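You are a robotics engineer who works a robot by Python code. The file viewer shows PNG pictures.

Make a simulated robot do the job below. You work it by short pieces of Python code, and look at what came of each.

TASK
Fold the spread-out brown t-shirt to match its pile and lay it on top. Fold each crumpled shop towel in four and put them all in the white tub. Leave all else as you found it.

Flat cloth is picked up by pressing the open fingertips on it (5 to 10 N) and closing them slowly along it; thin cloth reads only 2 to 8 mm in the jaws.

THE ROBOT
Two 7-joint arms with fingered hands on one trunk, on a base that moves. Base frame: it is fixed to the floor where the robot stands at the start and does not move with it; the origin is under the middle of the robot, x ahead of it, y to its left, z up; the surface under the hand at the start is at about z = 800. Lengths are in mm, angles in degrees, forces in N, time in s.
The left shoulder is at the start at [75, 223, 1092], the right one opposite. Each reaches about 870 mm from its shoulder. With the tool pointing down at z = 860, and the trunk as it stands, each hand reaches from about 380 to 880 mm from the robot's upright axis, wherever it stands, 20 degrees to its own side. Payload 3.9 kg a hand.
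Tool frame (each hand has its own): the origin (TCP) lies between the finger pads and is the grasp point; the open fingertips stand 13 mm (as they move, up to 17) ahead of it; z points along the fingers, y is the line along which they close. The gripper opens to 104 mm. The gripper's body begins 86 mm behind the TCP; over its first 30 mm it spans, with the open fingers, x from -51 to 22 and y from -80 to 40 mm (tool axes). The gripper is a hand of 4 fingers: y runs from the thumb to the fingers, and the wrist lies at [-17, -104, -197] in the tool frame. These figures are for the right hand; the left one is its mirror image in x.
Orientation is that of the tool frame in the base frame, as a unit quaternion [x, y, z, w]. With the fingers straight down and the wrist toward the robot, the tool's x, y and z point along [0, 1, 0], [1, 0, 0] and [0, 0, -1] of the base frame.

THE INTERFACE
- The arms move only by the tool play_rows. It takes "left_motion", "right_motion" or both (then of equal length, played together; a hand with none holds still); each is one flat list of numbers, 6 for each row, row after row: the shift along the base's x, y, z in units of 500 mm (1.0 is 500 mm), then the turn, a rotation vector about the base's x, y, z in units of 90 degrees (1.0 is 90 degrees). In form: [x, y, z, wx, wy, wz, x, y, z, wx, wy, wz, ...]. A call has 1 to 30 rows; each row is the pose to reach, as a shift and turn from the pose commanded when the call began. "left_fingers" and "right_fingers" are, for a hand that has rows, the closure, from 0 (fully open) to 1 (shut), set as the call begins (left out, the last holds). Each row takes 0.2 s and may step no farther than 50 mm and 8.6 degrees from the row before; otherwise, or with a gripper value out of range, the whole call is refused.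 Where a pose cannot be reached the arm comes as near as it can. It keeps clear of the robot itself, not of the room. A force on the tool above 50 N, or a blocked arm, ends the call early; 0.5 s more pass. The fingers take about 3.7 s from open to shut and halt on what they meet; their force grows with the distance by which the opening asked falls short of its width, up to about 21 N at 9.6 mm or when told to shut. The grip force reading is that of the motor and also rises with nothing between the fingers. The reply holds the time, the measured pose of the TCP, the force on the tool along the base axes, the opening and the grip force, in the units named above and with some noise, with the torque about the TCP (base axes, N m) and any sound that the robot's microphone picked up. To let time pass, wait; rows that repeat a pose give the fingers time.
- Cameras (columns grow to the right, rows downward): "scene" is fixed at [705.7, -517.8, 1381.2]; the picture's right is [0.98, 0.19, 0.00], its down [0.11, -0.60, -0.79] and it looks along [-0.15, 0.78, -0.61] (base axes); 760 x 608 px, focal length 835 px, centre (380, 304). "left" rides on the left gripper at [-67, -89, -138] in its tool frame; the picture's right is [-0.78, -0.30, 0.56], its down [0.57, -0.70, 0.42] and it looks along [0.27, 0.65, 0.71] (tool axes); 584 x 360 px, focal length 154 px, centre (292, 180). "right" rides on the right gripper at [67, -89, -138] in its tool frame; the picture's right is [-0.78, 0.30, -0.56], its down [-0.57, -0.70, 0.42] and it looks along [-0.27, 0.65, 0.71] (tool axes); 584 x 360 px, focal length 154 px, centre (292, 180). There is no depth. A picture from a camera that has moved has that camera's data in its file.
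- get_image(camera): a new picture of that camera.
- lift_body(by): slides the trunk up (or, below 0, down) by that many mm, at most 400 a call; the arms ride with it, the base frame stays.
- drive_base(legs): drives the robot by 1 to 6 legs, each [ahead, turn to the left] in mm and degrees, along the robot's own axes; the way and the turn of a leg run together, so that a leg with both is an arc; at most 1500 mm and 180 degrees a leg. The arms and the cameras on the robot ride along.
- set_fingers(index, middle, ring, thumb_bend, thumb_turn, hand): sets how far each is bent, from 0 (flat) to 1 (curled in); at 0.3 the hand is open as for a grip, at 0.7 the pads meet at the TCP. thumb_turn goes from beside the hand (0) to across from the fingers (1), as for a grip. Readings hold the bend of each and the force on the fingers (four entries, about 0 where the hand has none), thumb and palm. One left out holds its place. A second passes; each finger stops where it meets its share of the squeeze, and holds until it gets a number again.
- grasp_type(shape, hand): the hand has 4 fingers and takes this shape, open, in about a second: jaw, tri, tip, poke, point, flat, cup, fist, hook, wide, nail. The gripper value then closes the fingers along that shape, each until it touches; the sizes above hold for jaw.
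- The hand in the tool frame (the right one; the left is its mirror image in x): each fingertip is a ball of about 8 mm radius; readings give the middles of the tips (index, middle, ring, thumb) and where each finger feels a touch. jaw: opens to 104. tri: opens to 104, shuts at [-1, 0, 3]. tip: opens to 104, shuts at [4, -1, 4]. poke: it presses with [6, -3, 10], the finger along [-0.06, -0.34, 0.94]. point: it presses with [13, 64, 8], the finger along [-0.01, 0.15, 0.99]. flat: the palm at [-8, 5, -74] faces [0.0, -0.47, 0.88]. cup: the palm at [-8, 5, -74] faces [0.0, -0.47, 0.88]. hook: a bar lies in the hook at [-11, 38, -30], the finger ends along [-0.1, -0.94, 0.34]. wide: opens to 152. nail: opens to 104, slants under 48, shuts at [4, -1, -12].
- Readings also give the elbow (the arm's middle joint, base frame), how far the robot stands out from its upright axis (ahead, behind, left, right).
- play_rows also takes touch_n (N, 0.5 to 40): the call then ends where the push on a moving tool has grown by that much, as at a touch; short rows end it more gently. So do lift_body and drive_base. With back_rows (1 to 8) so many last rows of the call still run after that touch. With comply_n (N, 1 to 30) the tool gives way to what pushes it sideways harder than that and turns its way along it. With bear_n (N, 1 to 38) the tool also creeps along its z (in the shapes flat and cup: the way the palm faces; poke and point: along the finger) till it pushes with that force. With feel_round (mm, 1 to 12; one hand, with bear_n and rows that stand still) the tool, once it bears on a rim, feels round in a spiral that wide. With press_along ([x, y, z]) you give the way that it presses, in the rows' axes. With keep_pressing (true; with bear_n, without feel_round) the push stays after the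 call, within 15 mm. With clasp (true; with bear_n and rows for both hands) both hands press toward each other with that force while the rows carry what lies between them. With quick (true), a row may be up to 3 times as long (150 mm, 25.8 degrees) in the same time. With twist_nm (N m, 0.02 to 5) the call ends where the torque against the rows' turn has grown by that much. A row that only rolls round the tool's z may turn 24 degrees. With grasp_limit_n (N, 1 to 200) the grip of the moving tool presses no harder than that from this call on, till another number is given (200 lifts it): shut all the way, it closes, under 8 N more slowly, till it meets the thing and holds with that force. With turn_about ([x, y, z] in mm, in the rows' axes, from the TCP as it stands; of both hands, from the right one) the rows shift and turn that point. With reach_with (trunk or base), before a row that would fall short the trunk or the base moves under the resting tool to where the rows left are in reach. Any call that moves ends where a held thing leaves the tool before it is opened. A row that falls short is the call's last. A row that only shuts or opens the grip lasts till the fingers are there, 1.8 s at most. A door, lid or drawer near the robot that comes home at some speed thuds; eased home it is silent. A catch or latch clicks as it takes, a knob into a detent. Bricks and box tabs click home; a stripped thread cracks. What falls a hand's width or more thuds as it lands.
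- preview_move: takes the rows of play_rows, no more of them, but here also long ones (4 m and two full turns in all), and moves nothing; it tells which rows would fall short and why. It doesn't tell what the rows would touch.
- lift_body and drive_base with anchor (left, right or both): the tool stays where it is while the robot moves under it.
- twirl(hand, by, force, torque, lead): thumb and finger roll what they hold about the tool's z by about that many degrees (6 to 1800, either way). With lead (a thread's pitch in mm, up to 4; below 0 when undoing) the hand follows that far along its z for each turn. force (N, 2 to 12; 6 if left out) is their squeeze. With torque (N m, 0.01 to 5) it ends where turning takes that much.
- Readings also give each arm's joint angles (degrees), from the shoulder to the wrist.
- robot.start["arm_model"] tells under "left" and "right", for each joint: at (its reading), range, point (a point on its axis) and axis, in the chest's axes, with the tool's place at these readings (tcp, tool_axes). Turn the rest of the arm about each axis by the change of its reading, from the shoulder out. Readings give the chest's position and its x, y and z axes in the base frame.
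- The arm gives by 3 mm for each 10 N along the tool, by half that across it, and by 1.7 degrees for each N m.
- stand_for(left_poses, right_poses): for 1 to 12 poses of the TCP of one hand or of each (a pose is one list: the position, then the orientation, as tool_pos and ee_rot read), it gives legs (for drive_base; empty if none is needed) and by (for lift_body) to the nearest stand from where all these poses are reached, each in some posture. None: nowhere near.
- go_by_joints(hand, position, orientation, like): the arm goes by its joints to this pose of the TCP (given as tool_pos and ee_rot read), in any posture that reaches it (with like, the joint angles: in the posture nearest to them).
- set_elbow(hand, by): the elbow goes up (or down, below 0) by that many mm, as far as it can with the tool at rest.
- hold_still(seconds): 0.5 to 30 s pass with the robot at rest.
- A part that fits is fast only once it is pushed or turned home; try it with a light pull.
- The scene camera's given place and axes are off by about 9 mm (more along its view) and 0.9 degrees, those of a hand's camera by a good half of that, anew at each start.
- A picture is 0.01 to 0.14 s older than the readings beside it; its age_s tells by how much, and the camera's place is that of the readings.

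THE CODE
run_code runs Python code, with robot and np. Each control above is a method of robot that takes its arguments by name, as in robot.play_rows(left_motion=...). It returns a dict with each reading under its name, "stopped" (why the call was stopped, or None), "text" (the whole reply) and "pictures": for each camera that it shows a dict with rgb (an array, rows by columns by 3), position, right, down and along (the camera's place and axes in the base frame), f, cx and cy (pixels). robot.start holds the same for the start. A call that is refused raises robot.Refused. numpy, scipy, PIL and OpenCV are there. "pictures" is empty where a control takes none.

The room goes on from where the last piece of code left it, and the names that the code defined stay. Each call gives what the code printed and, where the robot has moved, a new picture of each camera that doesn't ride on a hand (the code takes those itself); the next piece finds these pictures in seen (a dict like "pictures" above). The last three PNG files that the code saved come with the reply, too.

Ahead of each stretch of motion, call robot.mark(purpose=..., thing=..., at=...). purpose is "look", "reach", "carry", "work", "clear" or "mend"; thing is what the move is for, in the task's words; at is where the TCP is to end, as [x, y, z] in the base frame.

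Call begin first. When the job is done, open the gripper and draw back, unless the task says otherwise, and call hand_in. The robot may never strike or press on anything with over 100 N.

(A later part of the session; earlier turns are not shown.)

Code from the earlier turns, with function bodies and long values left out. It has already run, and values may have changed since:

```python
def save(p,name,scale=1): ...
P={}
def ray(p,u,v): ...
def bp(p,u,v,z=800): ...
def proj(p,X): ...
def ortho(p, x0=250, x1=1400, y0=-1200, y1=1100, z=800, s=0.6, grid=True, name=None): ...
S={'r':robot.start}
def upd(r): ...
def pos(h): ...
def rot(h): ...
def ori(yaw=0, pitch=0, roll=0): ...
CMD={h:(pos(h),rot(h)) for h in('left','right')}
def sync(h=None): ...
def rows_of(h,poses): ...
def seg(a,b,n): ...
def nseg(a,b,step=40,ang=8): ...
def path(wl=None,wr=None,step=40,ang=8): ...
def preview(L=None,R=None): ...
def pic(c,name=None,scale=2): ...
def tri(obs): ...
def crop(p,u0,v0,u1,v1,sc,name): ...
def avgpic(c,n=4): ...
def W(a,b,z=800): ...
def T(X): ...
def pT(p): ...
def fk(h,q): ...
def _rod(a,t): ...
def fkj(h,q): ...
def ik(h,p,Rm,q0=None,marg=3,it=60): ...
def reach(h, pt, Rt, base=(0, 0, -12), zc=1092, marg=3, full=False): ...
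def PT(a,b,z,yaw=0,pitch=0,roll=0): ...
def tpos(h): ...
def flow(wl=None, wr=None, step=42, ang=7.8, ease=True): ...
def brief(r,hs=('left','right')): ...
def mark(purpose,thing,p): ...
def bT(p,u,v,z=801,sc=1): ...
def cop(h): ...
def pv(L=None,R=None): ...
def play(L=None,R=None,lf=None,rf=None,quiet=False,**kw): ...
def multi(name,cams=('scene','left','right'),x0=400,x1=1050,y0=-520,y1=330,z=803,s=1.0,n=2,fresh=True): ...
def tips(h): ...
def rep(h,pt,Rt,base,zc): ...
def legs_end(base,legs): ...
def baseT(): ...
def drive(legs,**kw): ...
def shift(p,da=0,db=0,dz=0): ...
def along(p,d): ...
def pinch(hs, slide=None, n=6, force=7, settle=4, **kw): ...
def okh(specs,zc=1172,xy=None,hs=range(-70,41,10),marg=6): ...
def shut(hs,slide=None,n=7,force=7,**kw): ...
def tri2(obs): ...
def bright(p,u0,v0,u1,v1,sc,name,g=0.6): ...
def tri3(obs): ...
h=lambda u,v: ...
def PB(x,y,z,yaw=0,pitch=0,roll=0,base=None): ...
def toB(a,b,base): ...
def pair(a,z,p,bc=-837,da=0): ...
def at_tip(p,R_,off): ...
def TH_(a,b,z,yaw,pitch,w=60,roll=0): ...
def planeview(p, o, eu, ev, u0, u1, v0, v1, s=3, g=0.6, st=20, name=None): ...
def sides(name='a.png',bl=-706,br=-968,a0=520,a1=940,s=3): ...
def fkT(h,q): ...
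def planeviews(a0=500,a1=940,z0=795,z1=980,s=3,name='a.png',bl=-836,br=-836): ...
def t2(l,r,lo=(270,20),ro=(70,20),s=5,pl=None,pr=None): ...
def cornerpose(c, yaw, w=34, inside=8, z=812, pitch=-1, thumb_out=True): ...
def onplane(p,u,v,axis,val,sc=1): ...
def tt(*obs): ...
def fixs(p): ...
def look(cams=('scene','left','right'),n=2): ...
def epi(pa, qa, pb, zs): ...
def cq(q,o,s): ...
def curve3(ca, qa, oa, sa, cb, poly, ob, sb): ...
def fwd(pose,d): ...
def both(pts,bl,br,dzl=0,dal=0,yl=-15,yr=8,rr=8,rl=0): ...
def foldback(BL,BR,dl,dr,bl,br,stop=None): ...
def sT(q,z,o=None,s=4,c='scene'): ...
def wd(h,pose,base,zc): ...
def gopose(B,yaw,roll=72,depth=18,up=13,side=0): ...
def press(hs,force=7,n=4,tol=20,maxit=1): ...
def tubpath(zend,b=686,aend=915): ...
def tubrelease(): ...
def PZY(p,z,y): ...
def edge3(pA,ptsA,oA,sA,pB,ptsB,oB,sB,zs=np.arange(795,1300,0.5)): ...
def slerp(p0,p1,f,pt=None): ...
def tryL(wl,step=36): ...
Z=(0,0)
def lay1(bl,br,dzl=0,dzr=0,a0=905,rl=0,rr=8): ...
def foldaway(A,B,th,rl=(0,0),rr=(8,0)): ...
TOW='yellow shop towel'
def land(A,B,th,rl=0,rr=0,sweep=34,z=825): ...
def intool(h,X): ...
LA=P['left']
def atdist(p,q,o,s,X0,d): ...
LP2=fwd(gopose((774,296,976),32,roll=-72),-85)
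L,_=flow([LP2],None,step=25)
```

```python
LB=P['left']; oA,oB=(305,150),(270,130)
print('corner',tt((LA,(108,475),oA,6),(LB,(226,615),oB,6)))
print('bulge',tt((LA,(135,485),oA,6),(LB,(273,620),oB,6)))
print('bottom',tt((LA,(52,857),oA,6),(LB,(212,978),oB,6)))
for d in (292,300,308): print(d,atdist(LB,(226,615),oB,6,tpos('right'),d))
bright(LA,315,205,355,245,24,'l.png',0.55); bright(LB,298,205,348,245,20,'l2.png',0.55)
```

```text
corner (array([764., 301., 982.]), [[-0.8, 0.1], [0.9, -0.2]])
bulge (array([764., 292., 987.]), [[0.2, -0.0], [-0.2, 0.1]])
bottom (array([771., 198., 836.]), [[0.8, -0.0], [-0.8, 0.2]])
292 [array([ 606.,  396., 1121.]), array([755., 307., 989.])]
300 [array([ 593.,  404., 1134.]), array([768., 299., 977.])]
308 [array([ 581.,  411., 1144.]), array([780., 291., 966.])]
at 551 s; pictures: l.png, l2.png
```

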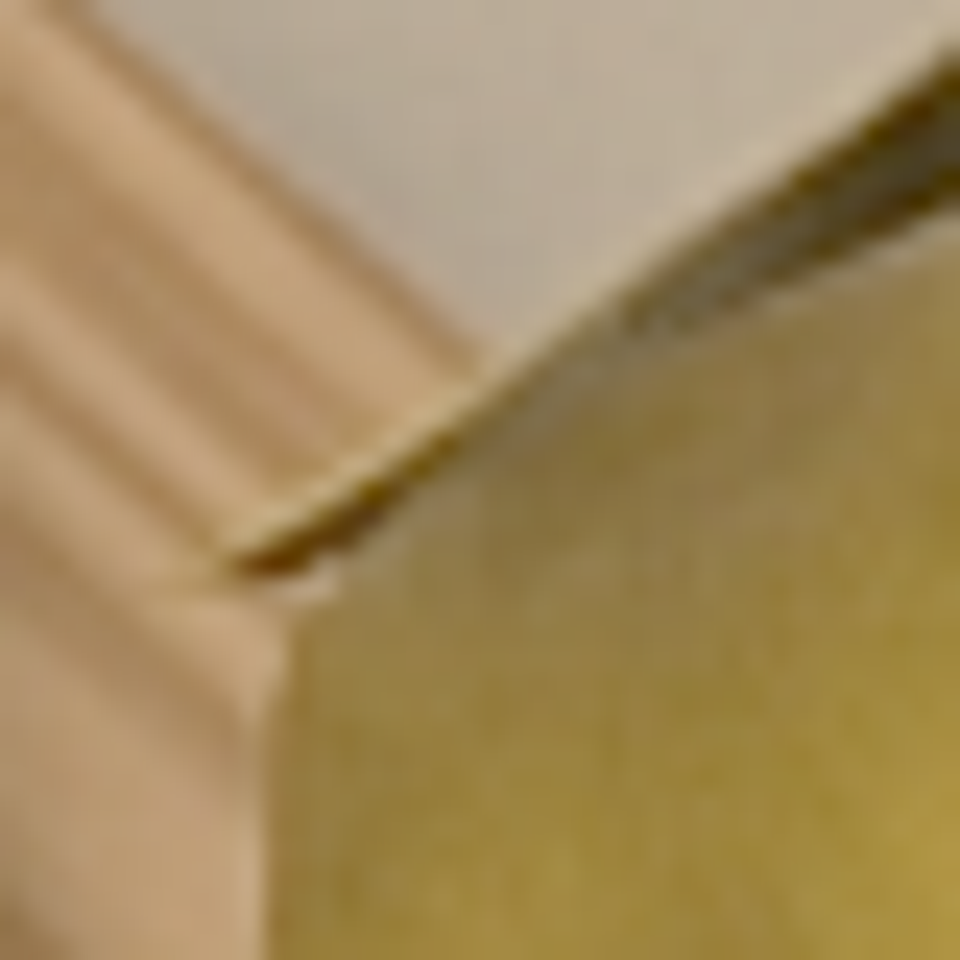

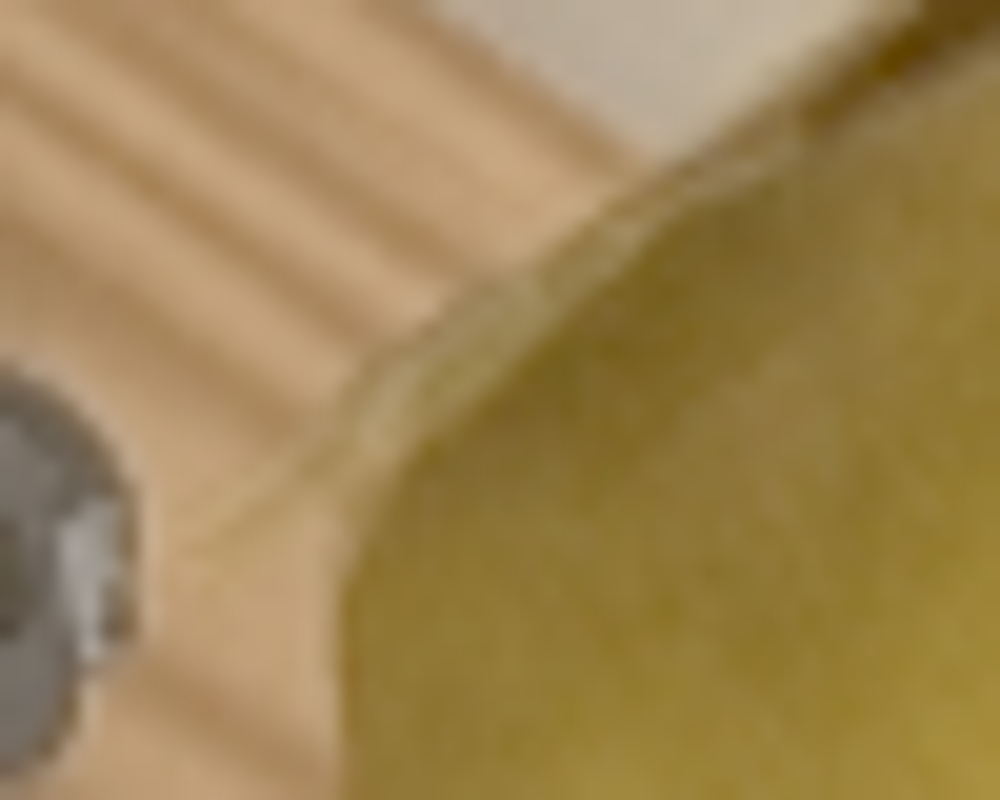

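```python
GL=gopose((766,300,979),60,roll=-72,depth=18,up=14,side=8)
print(T(GL[0]))
mid=slerp(CMD['left'],GL,0.9,T(fwd(GL,-42)[0]))
L,_=flow([mid,GL],None,step=16)
if pv(L,None):
    mark('mend',TOW,GL); r=play(L,None)
    look(n=3); bright(P['left'],230,120,410,300,6,'l.png',0.55)
```

```text
[785.58845727 297.92820323 993.        ]
every row is in reach
t=552.4 stopped=None
  left: T=[786.3 297.3 993. ] F=[-0.4, 0.3, -0.3] w=28.5 gf=0.2 ff=[0.0, 0.0, 0.1, 0.0, 0.0, 0.1] elbowT=[271. 443. 935.]
at 553 s; pictures: scene, l.png
```

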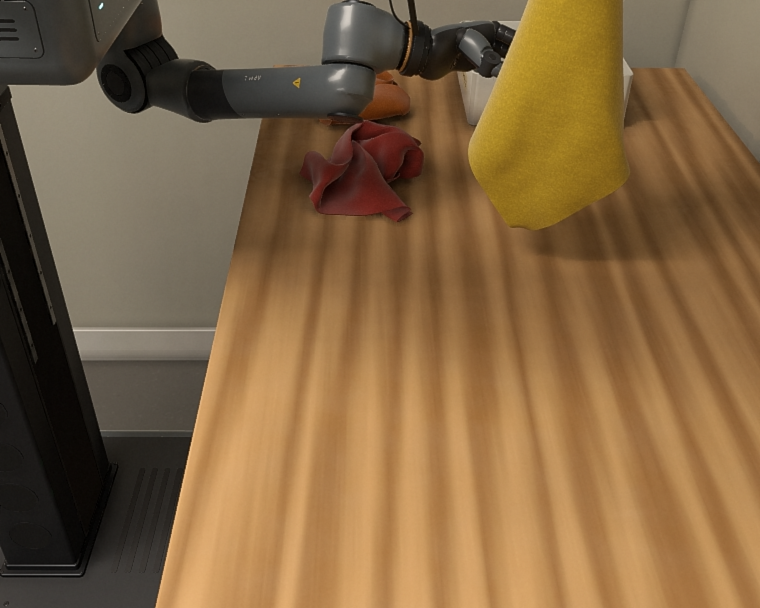

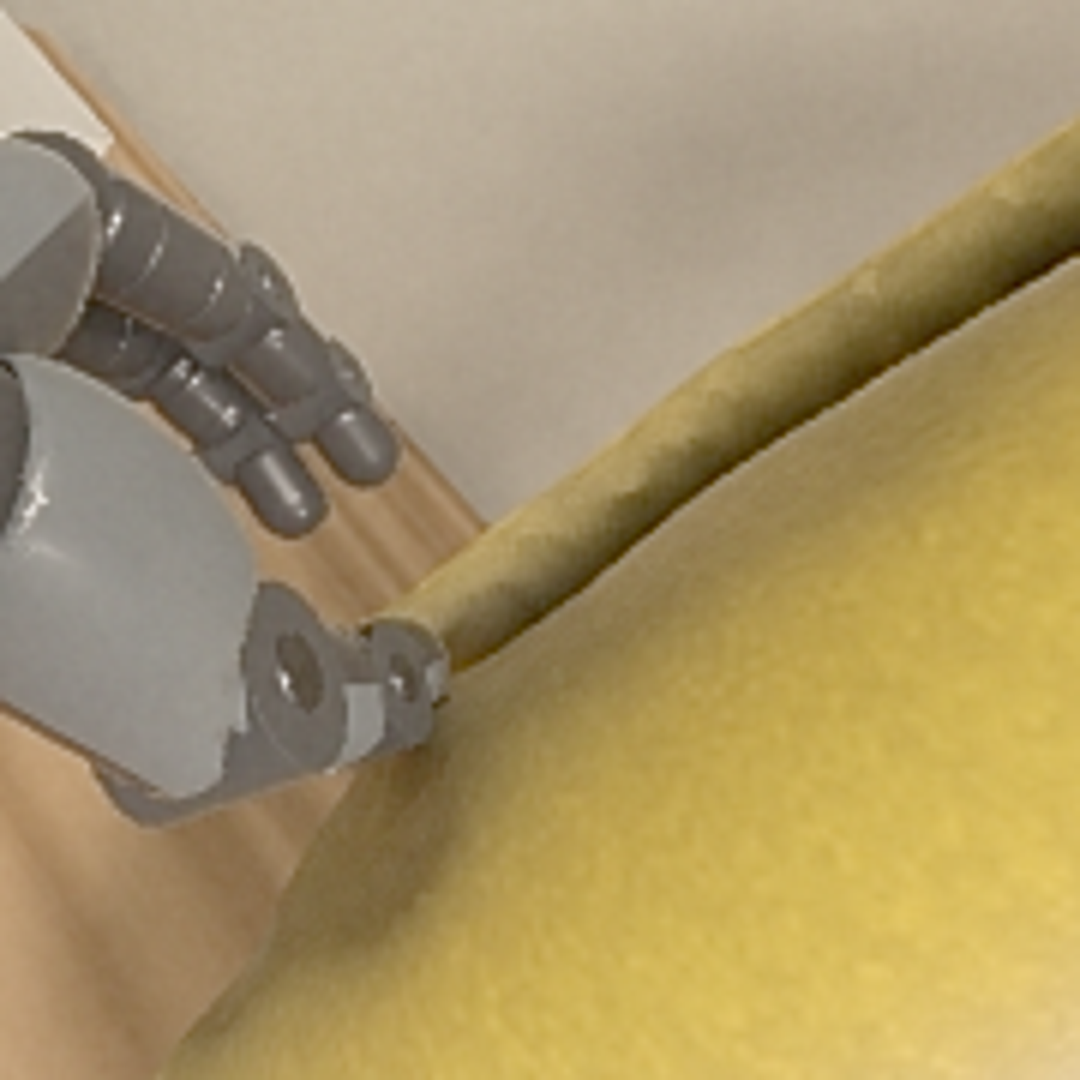

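```python
LC=P['left']; oC=(230,120)
edge3(LC,[(372,620),(410,590),(490,525),(600,450),(720,355)],oC,6,LB,[(200,640),(226,615),(290,565),(360,510),(430,465),(530,370),(640,285),(800,145)],oB,6)
for X in ((766,300,979),(769,297,993),(775,295,1010)):
    print(intool('left',X), (np.array(proj(LC,W(*X)))-oC)*6)
bright(LC,270,195,330,255,16,'l.png',0.55)
```

```text
(372, 620) [786. 287. 983.] 0.1
(410, 590) [787. 286. 994.] 0.0
(490, 525) [ 788.  285. 1016.] 0.1
(600, 450) [ 790.  282. 1039.] 0.1
(720, 355) [ 796.  280. 1063.] 0.2
Traceback (most recent call last):
  File "code214", line 4, in <module>
    print(intool('left',X), (np.array(proj(LC,W(*X)))-oC)*6)
                             ~~~~~~~~^^^^^^^^^^^^^^^^
ValueError: setting an array element with a sequence. The requested array has an inhomogeneous shape after 1 dimensions. The detected shape was (2,) + inhomogeneous part.
at 553 s; pictures: none, as the robot has not moved
```

```python
def pj(p,X,o=(0,0),s=1):
    Y=W(*X)-np.array(p['position']); z=Y@p['along']; return np.round((np.array([p['cx']+p['f']*(Y@p['right'])/z,p['cy']+p['f']*(Y@p['down'])/z])+.5-o)*s)
for X in ((766,300,979),(769,297,993),(775,295,1010),(776,293,970),(786,288,960)):
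    print(X,intool('left',X), pj(LC,X,oC,6))
print('from LA/LB:'); edge3(LB,[(290,565),(360,510),(430,465),(530,370),(640,285),(800,145)],oB,6,LA,[(108,475),(180,425),(260,365),(350,300),(480,215),(640,105),(800,5)],oA,6)
print('from LC/LA:'); edge3(LC,[(372,620),(410,590),(490,525),(600,450),(720,355),(900,240)],oC,6,LA,[(90,490),(108,475),(180,425),(260,365),(350,300),(480,215),(640,105),(800,5)],oA,6)
bright(LC,270,195,330,255,16,'l.png',0.55); save(LC,'l2.png',2)
```

```text
(766, 300, 979) [ 19.  -8. -14.] [254. 618.]
(769, 297, 993) [  5.  -9. -14.] [316. 581.]
(775, 295, 1010) [-14.  -8. -13.] [398. 521.]
(776, 293, 970) [24. -9.  1.] [285. 653.]
(786, 288, 960) [30. -8. 14.] [304. 679.]
from LA/LB:
(290, 565) [772. 296. 997.] 0.1
(360, 510) [ 772.  295. 1020.] 0.1
(430, 465) [ 764.  297. 1044.] 0.1
(530, 370) [ 779.  290. 1068.] 0.1
(640, 285) [ 784.  286. 1094.] 0.1
(800, 145) [ 802.  276. 1131.] 0.2
from LC/LA:
(372, 620) [794. 288. 977.] 0.0
(410, 590) [795. 287. 988.] 0.0
(490, 525) [ 796.  285. 1011.] 0.1
(600, 450) [ 803.  282. 1034.] 0.2
(720, 355) [ 805.  280. 1061.] 0.1
(900, 240) [ 811.  275. 1091.] 0.2
at 553 s; pictures: l.png, l2.png
```

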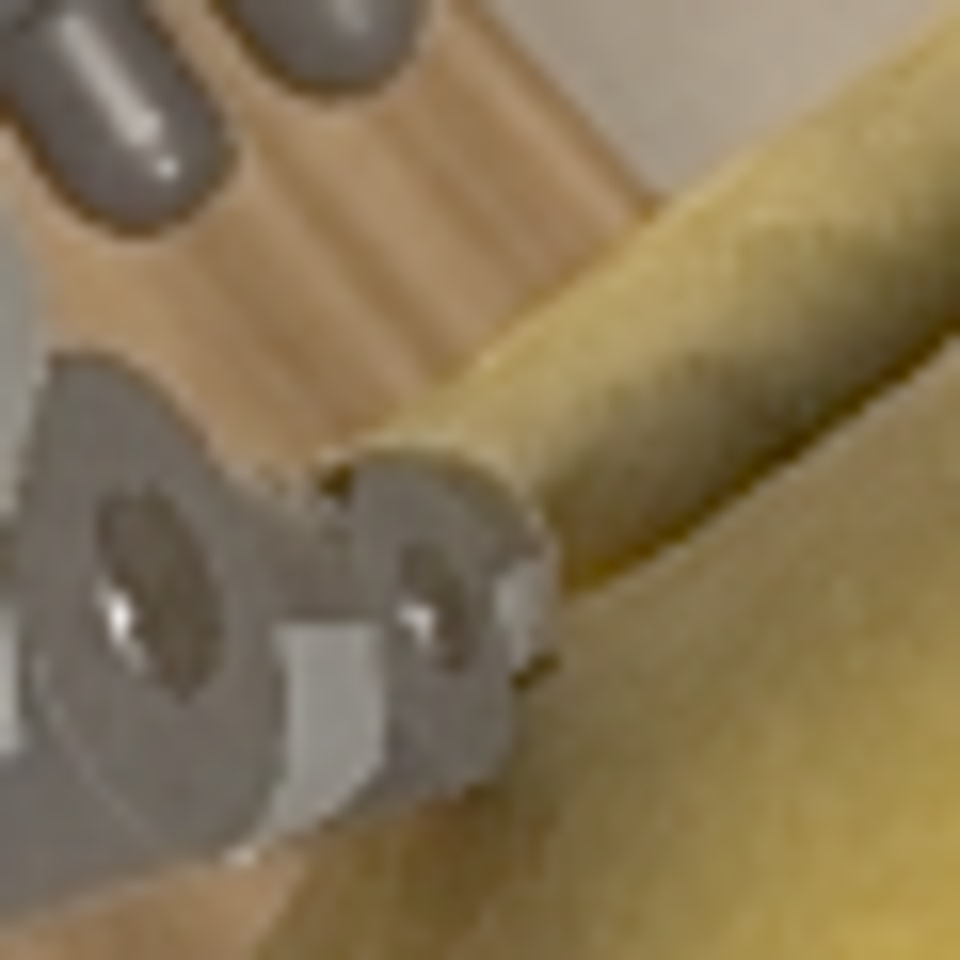

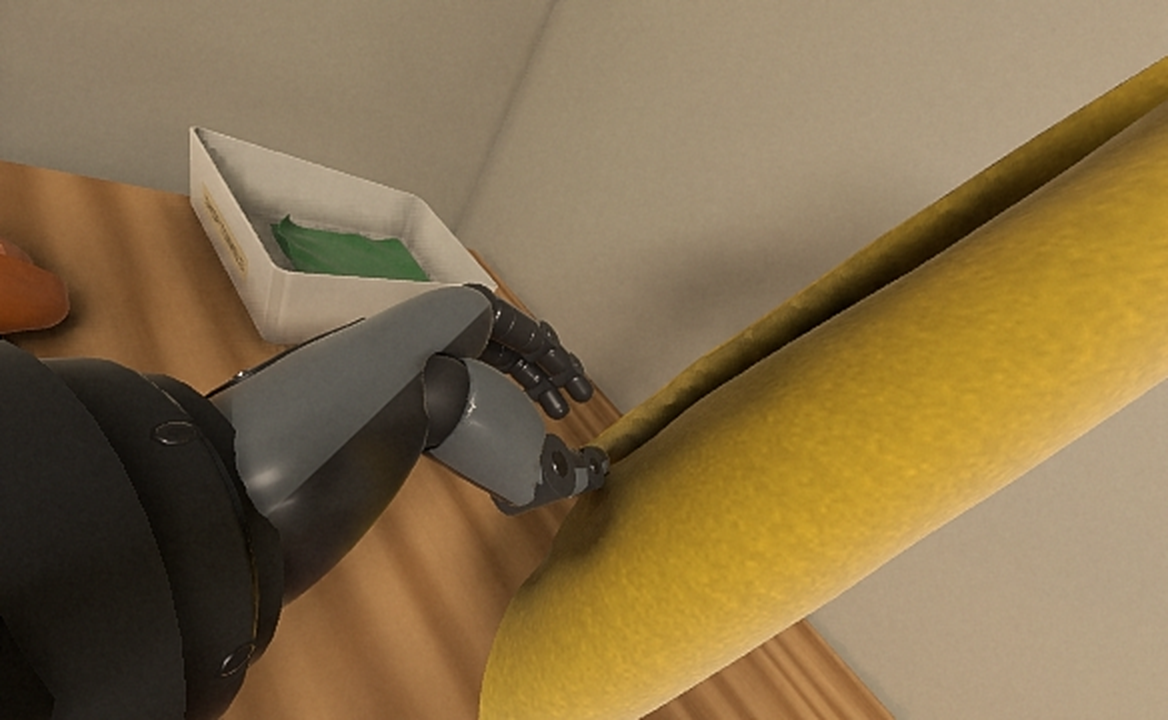

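```python
GL2=shift(fwd(GL,8),0,0,-1)
r=play([GL]+seg(GL,GL2,2),None,lf=0.86)
look(n=3); bright(P['left'],260,180,340,260,12,'l.png',0.55); bright(P['right'],150,140,330,300,6,'r.png',0.6)
print(pj(P['right'],(775,295,985),(150,140),6))
```

```text
t=554.6 stopped=None
  left: T=[792.4 294.  988.7] F=[-0.1, 0.2, -0.6] w=15.1 gf=0.0 ff=[0.0, 0.0, 0.0, 0.0, 0.0, 0.0] elbowT=[284. 457. 934.]
[469. 423.]
at 555 s; pictures: scene, l.png, r.png
```

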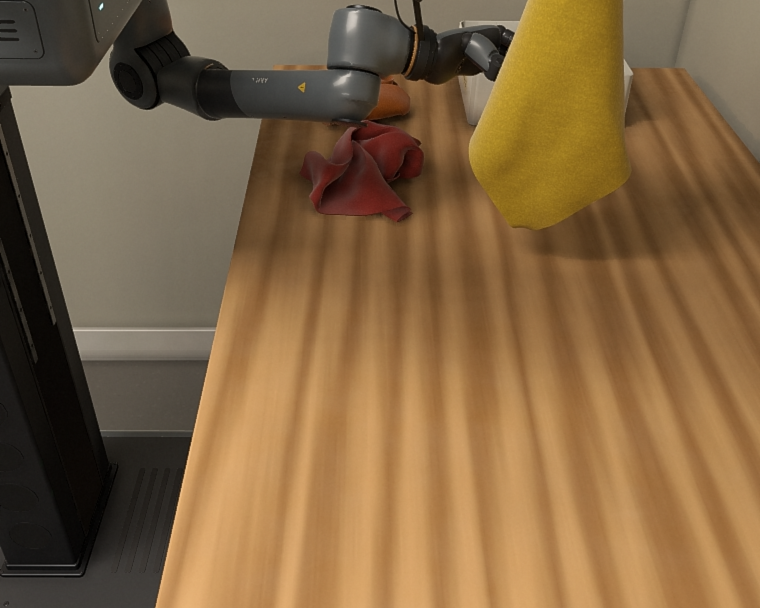

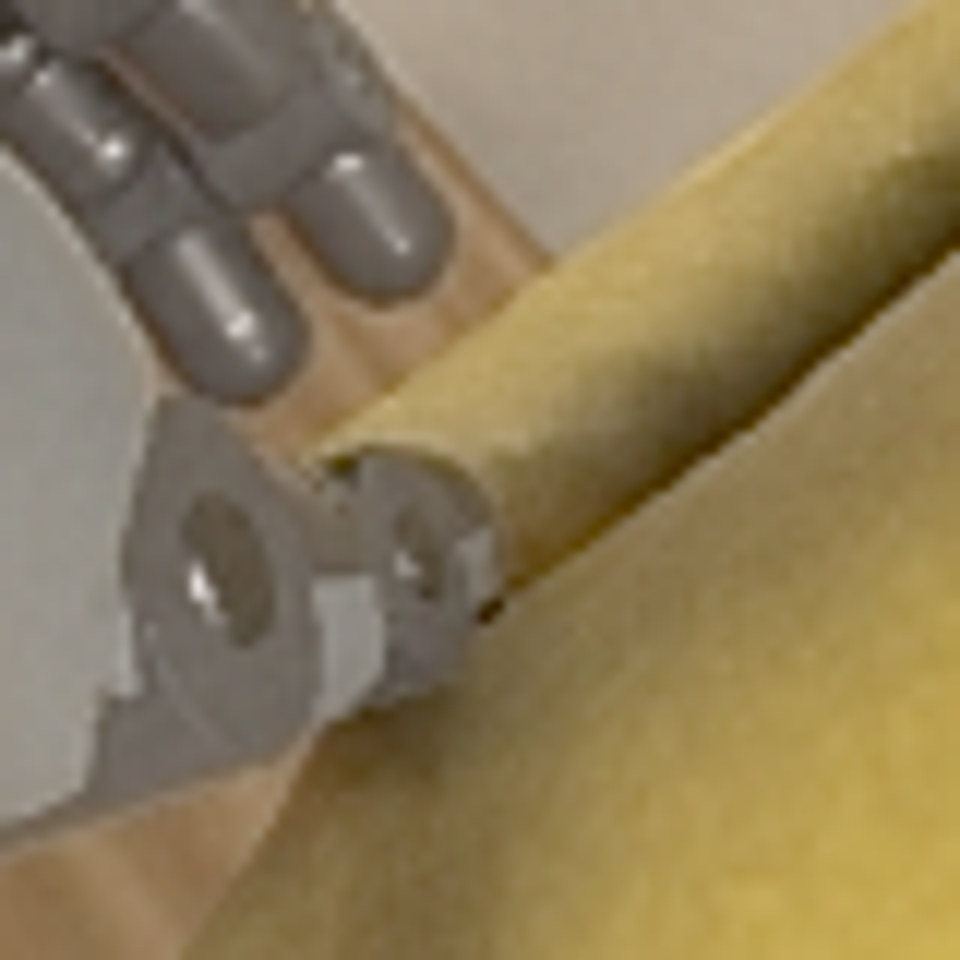

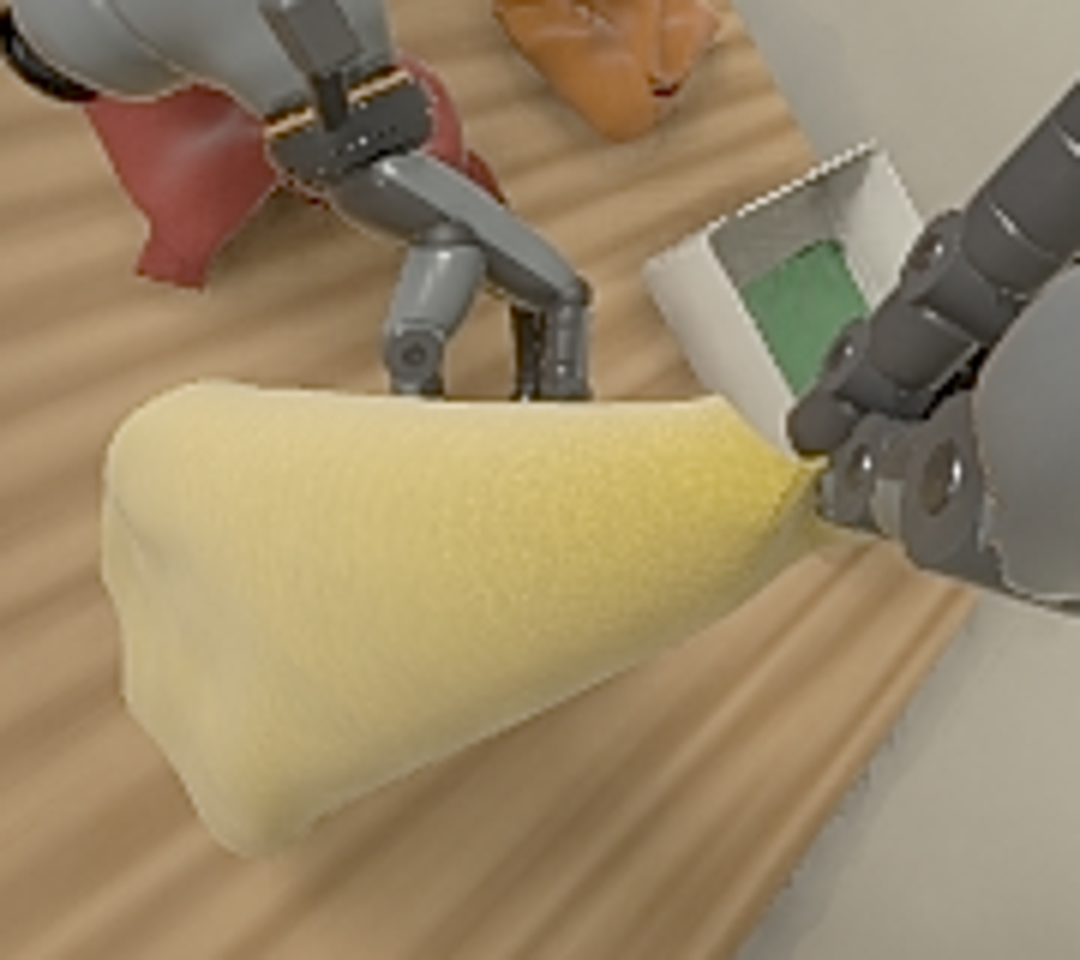

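```python
def toolray(h,q,o,s,y):
    p=P[h]; u,v=cq(q,o,s); D=np.array(p['along'])+np.array(p['right'])*(u-p['cx'])/p['f']+np.array(p['down'])*(v-p['cy'])/p['f']
    C=rot(h).inv().apply(np.array(p['position'])-pos(h)); d=rot(h).inv().apply(D); return np.round(C+d*(y-C[1])/d[1])
for y in (-7.5,-3):
    print(y,[toolray('left',q,(260,180),12,y) for q in ((305,460),(400,385),(550,270),(750,130))])
print(S['r']['left_fingertips'])
```

```text
-7.5 [array([ 6., -8., -6.]), array([-6., -8., -8.]), array([-24.,  -8., -10.]), array([-45.,  -8., -10.])]
-3 [array([10., -3.,  1.]), array([-3., -3., -1.]), array([-21.,  -3.,  -3.]), array([-43.,  -3.,  -3.])]
[[-8.1, 15.1, 4.0], [11.4, 15.3, 3.6], [32.0, 14.8, -0.3], [0.2, -14.8, 2.1]]
at 555 s; pictures: none, as the robot has not moved
```

```python
GL3=fwd(CMD['left'],7)
r=play([GL3]*5,None,lf=1)
look(n=3); bright(P['left'],260,180,340,260,12,'l.png',0.55)
print([toolray('left',q,(260,180),12,-2) for q in ((400,385),)], S['r']['left_fingertips'])
```

```text
t=556.6 stopped=None
  left: T=[797.5 290.3 986.9] F=[11.3, 23.2, -0.5] w=0.0 gf=21.6 ff=[0.0, 0.0, 0.0, 0.0, 0.0, 0.1] elbowT=[293. 462. 935.]
[array([-2., -2.,  1.])] [[-6.6, 3.8, 4.3], [11.0, 3.1, 4.7], [29.3, -0.1, 1.5], [2.4, -8.5, 4.4]]
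at 558 s; pictures: scene, l.png
```

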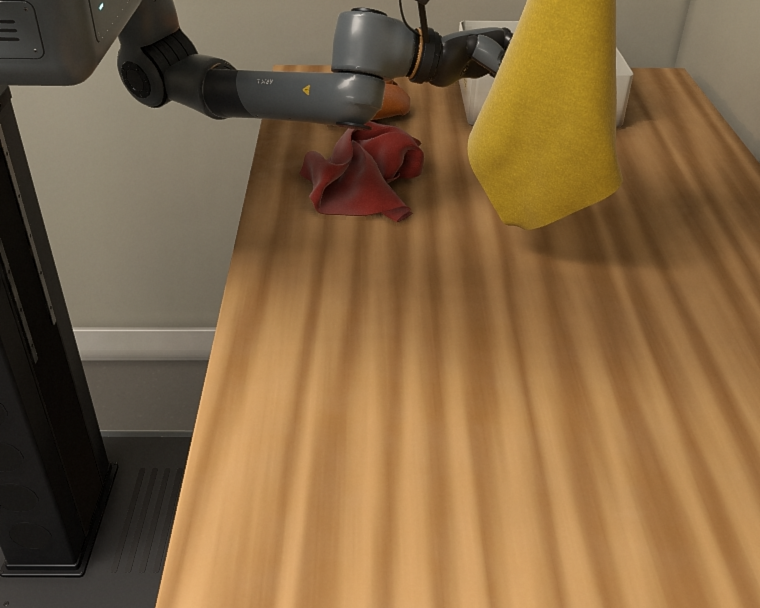

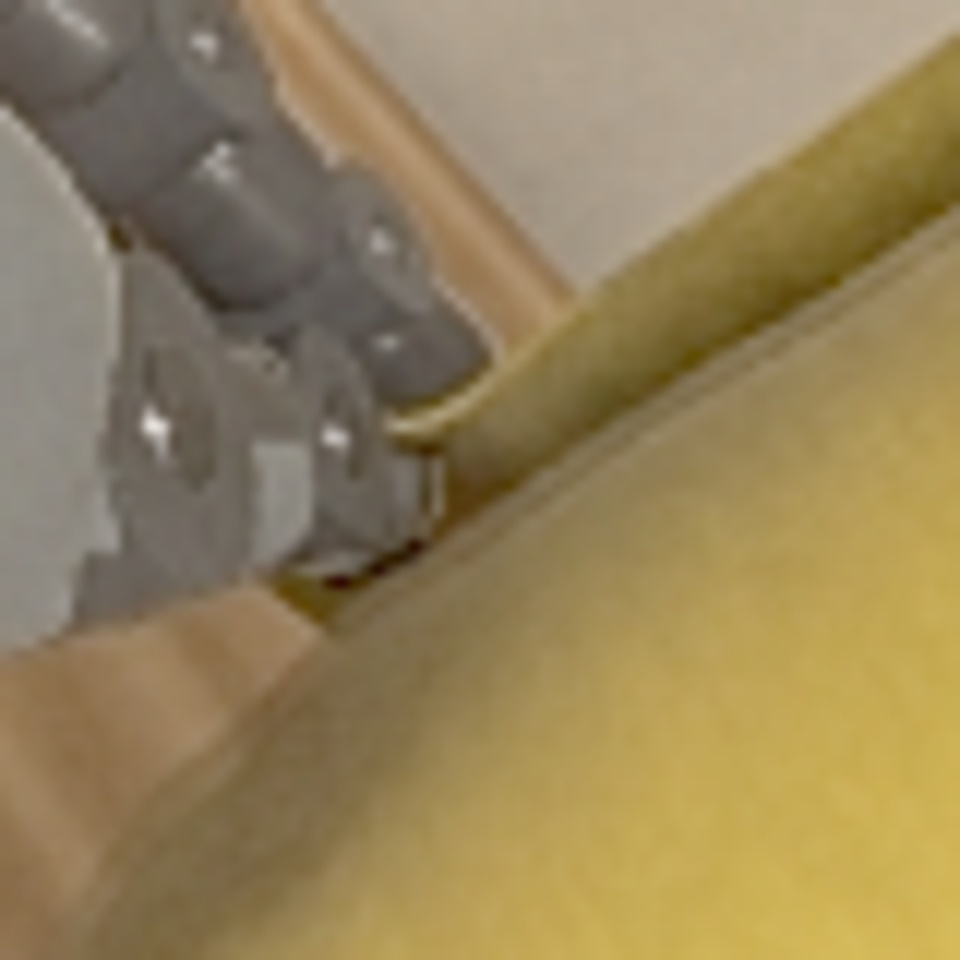

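```python
r=upd(robot.hold_still(seconds=0.5)); brief(r,['left','right']); print(r['left_wrist_torque'],r['left_fingertips'])
look(('left',),n=3); bright(P['left'],260,180,340,260,12,'l.png',0.55)
```

```text
t=559.5 stopped=None
  left: T=[797.7 290.4 987.2] F=[-0.4, 0.1, 0.3] w=0.0 gf=20.8 ff=[0.1, 0.1, 0.0, 0.0, 0.0, 0.0] elbowT=[293. 462. 935.]
  right: T=[ 799.7  233.7 1267.9] F=[-0.3, -1.5, 0.9] w=0.0 gf=21.4 ff=[0.1, 0.0, 0.0, 0.1, 0.0, 0.1] elbowT=[ 544.  -49. 1365.]
[-0.01, -0.07, -0.04] [[-7.1, -1.7, 3.8], [10.4, 4.3, 5.7], [29.3, -0.1, 1.5], [4.2, -5.3, 2.3]]
at 560 s; pictures: scene, l.png
```

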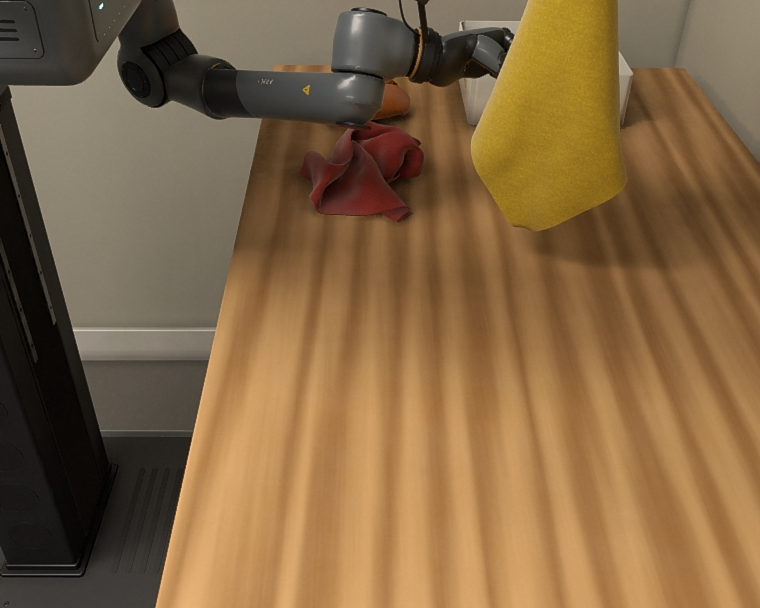

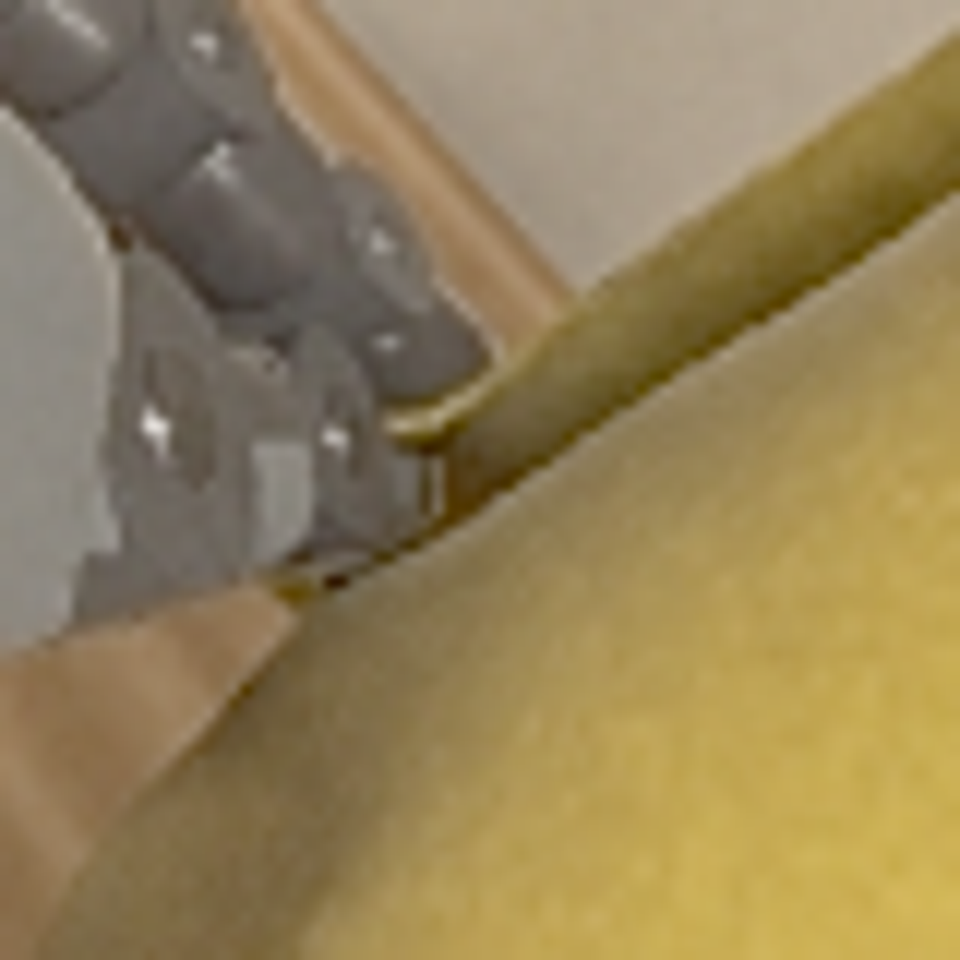

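```python
th=-10; u=np.array([np.cos(np.radians(th)),np.sin(np.radians(th))]); v=np.array([-u[1],u[0]])
c0=np.array([835,38.]); hs=141
def two(x,z,pl,pr,hs=hs,yr=148,rl=-6,rr=-20,dzl=0,c=None):
    c=(c0 if c is None else np.array(c))+u*x
    return PT(*(c+v*hs),z+dzl,th-3,pl,rl),PT(*(c-v*hs),z,yr,pr,rr)
l0,r0=CMD['left'],CMD['right']
l1,r1=two(-20,1150,12,-8)
WL=[slerp(l0,l1,0.25,(805,285,1045)),slerp(l0,l1,0.55,(818,255,1105)),l1]
WR=[slerp(r0,r1,0.25,(797,140,1270)),slerp(r0,r1,0.55,(793,35,1250)),r1]
L,R=flow(WL,WR,step=30)
print(len(L),[int(np.linalg.norm(a[0]-b[0])) for a,b in zip(L,R)])
rest=[two(0,1125,12,-8),two(-130,1036,10,-6),two(-255,927,5,-3),two(-150,922,-4,0),two(-66,825,-20,8),two(-30,828,-15,8)]
ok=pv(L+[x[0] for x in rest],R+[x[1] for x in rest])
```

```text
14 [281, 273, 269, 267, 265, 263, 263, 265, 268, 270, 273, 276, 280, 281]
right hand would fall short: row 20 (row 20: the arm is stretched; short by 24.0 mm and 0.0 degrees; the last pose is in reach with the trunk moved by -100.0 mm; with reach_with the robot looks for a place from which the rows are in reach)
at 560 s; pictures: scene
```

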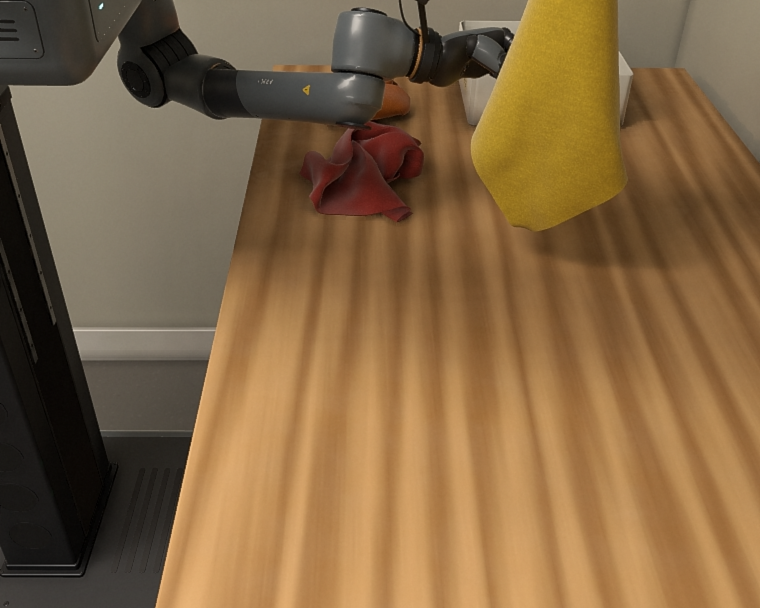

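```python
mark('work',TOW,l1); r=play(L,R)
look(n=3); save(P['left'],'l.png',2); save(P['right'],'r.png',2)
```

```text
t=562.8 stopped=None
  left: T=[ 839.8  180.6 1149.9] F=[-0.4, -0.2, -0.9] w=0.0 gf=20.9 ff=[0.0, 0.0, 0.0, 0.0, 0.0, 0.0] elbowT=[ 549.  487. 1120.]
  right: T=[ 790.8  -98.3 1150.4] F=[-0.8, -1.9, 1.8] w=0.0 gf=20.5 ff=[0.0, 0.1, 0.0, 0.0, 0.0, 0.0] elbowT=[ 478. -198. 1300.]
at 564 s; pictures: scene, l.png, r.png
```

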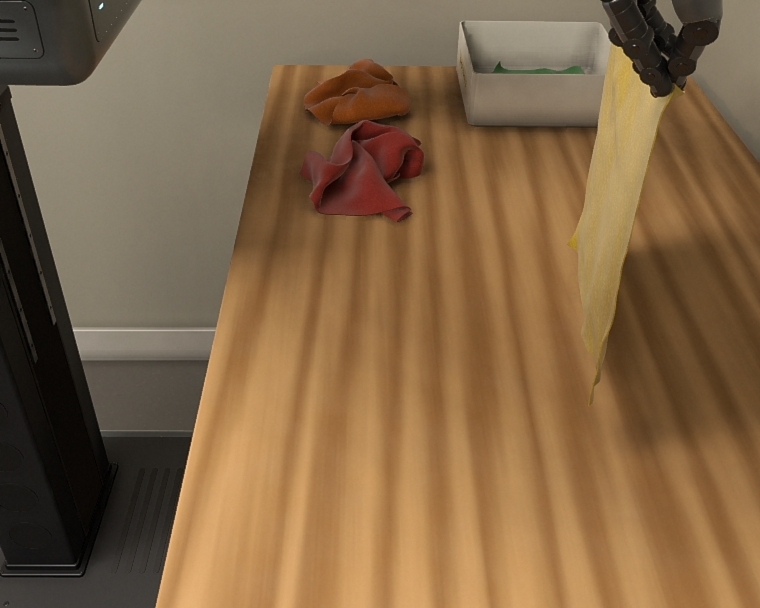

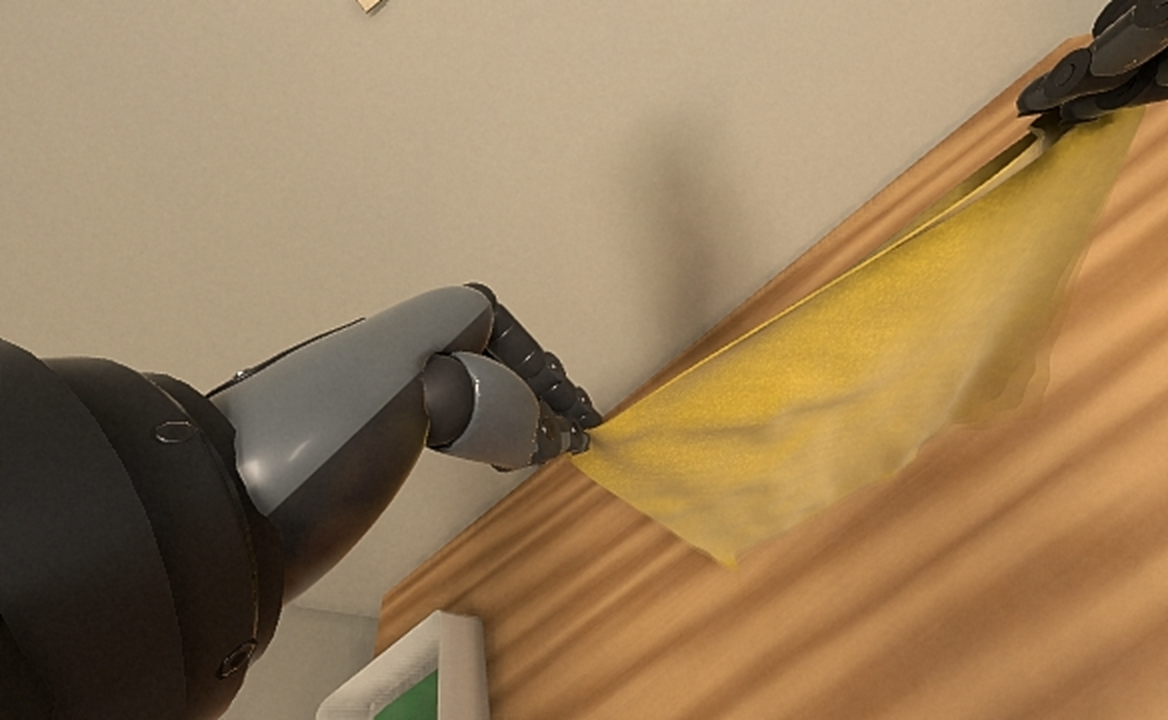

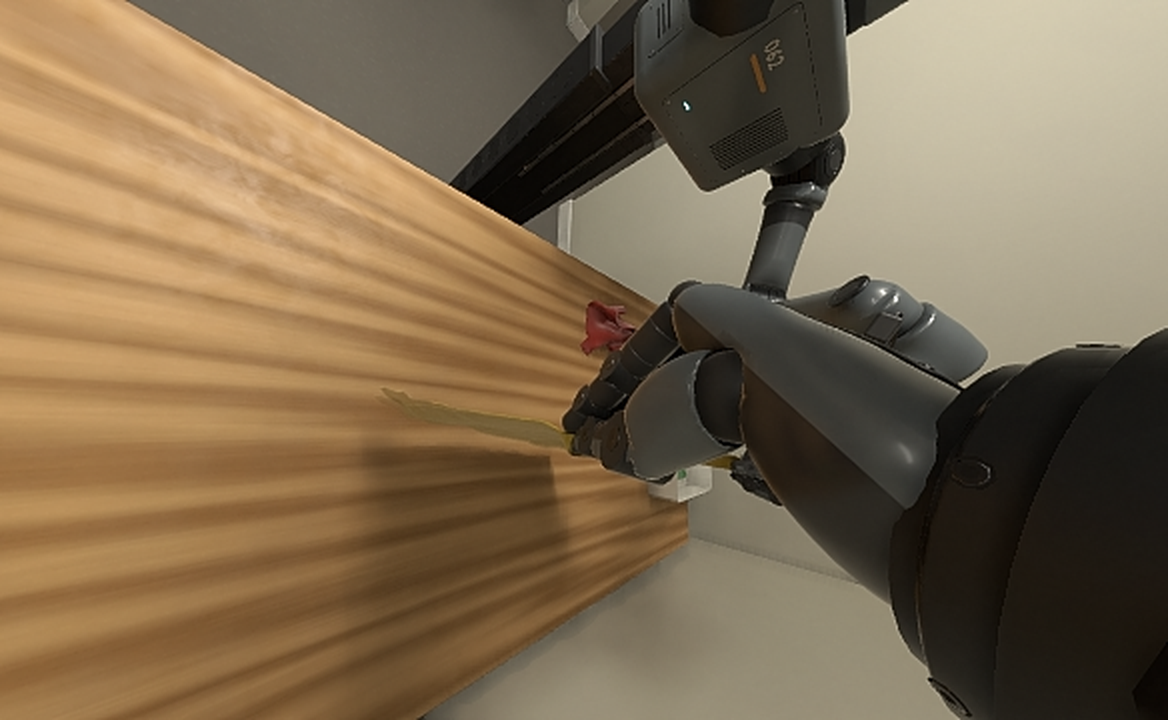

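```python
print('bl',tt(('left',(735,570),Z,2),('scene',(568,243),Z,1)),'br',tt(('right',(383,388),Z,2),('scene',(590,406),Z,1)))
pts=[(0,1125,14),(-25,1104,13),(-65,1084,12),(-130,1038,10),(-205,970,8),(-255,927,5)]
ws=[two(x,z,p,-0.6*p,hs=141.5) for x,z,p in pts]
L,R=flow([w[0] for w in ws],[w[1] for w in ws],step=26)
if pv(L,R):
    mark('work',TOW,L[-1]); r=play(L,R)
    look(n=3); save(P['left'],'l.png',2); save(P['right'],'r.png',2); bright(P['scene'],320,170,680,500,3,'s2.png',0.8)
```

```text
bl (array([823., 180., 825.]), [[1.2, 2.0], [3.4, -0.5]]) br (array([ 766., -131.,  864.]), [[-2.3, 2.5], [-7.4, -3.8]])
every row is in reach
t=569.8 stopped=None
  left: T=[608.7 221.3 926.4] F=[0.1, -0.2, -0.6] w=0.0 gf=21.5 ff=[0.0, 0.0, 0.0, 0.1, 0.0, 0.0] elbowT=[381. 590. 994.]
  right: T=[559.7 -57.3 927. ] F=[-0.5, -1.6, 1.3] w=0.0 gf=20.6 ff=[0.0, 0.0, 0.0, 0.1, 0.1, 0.0] elbowT=[ 328. -273. 1293.]
at 570 s; pictures: scene, l.png, r.png, s2.png
```

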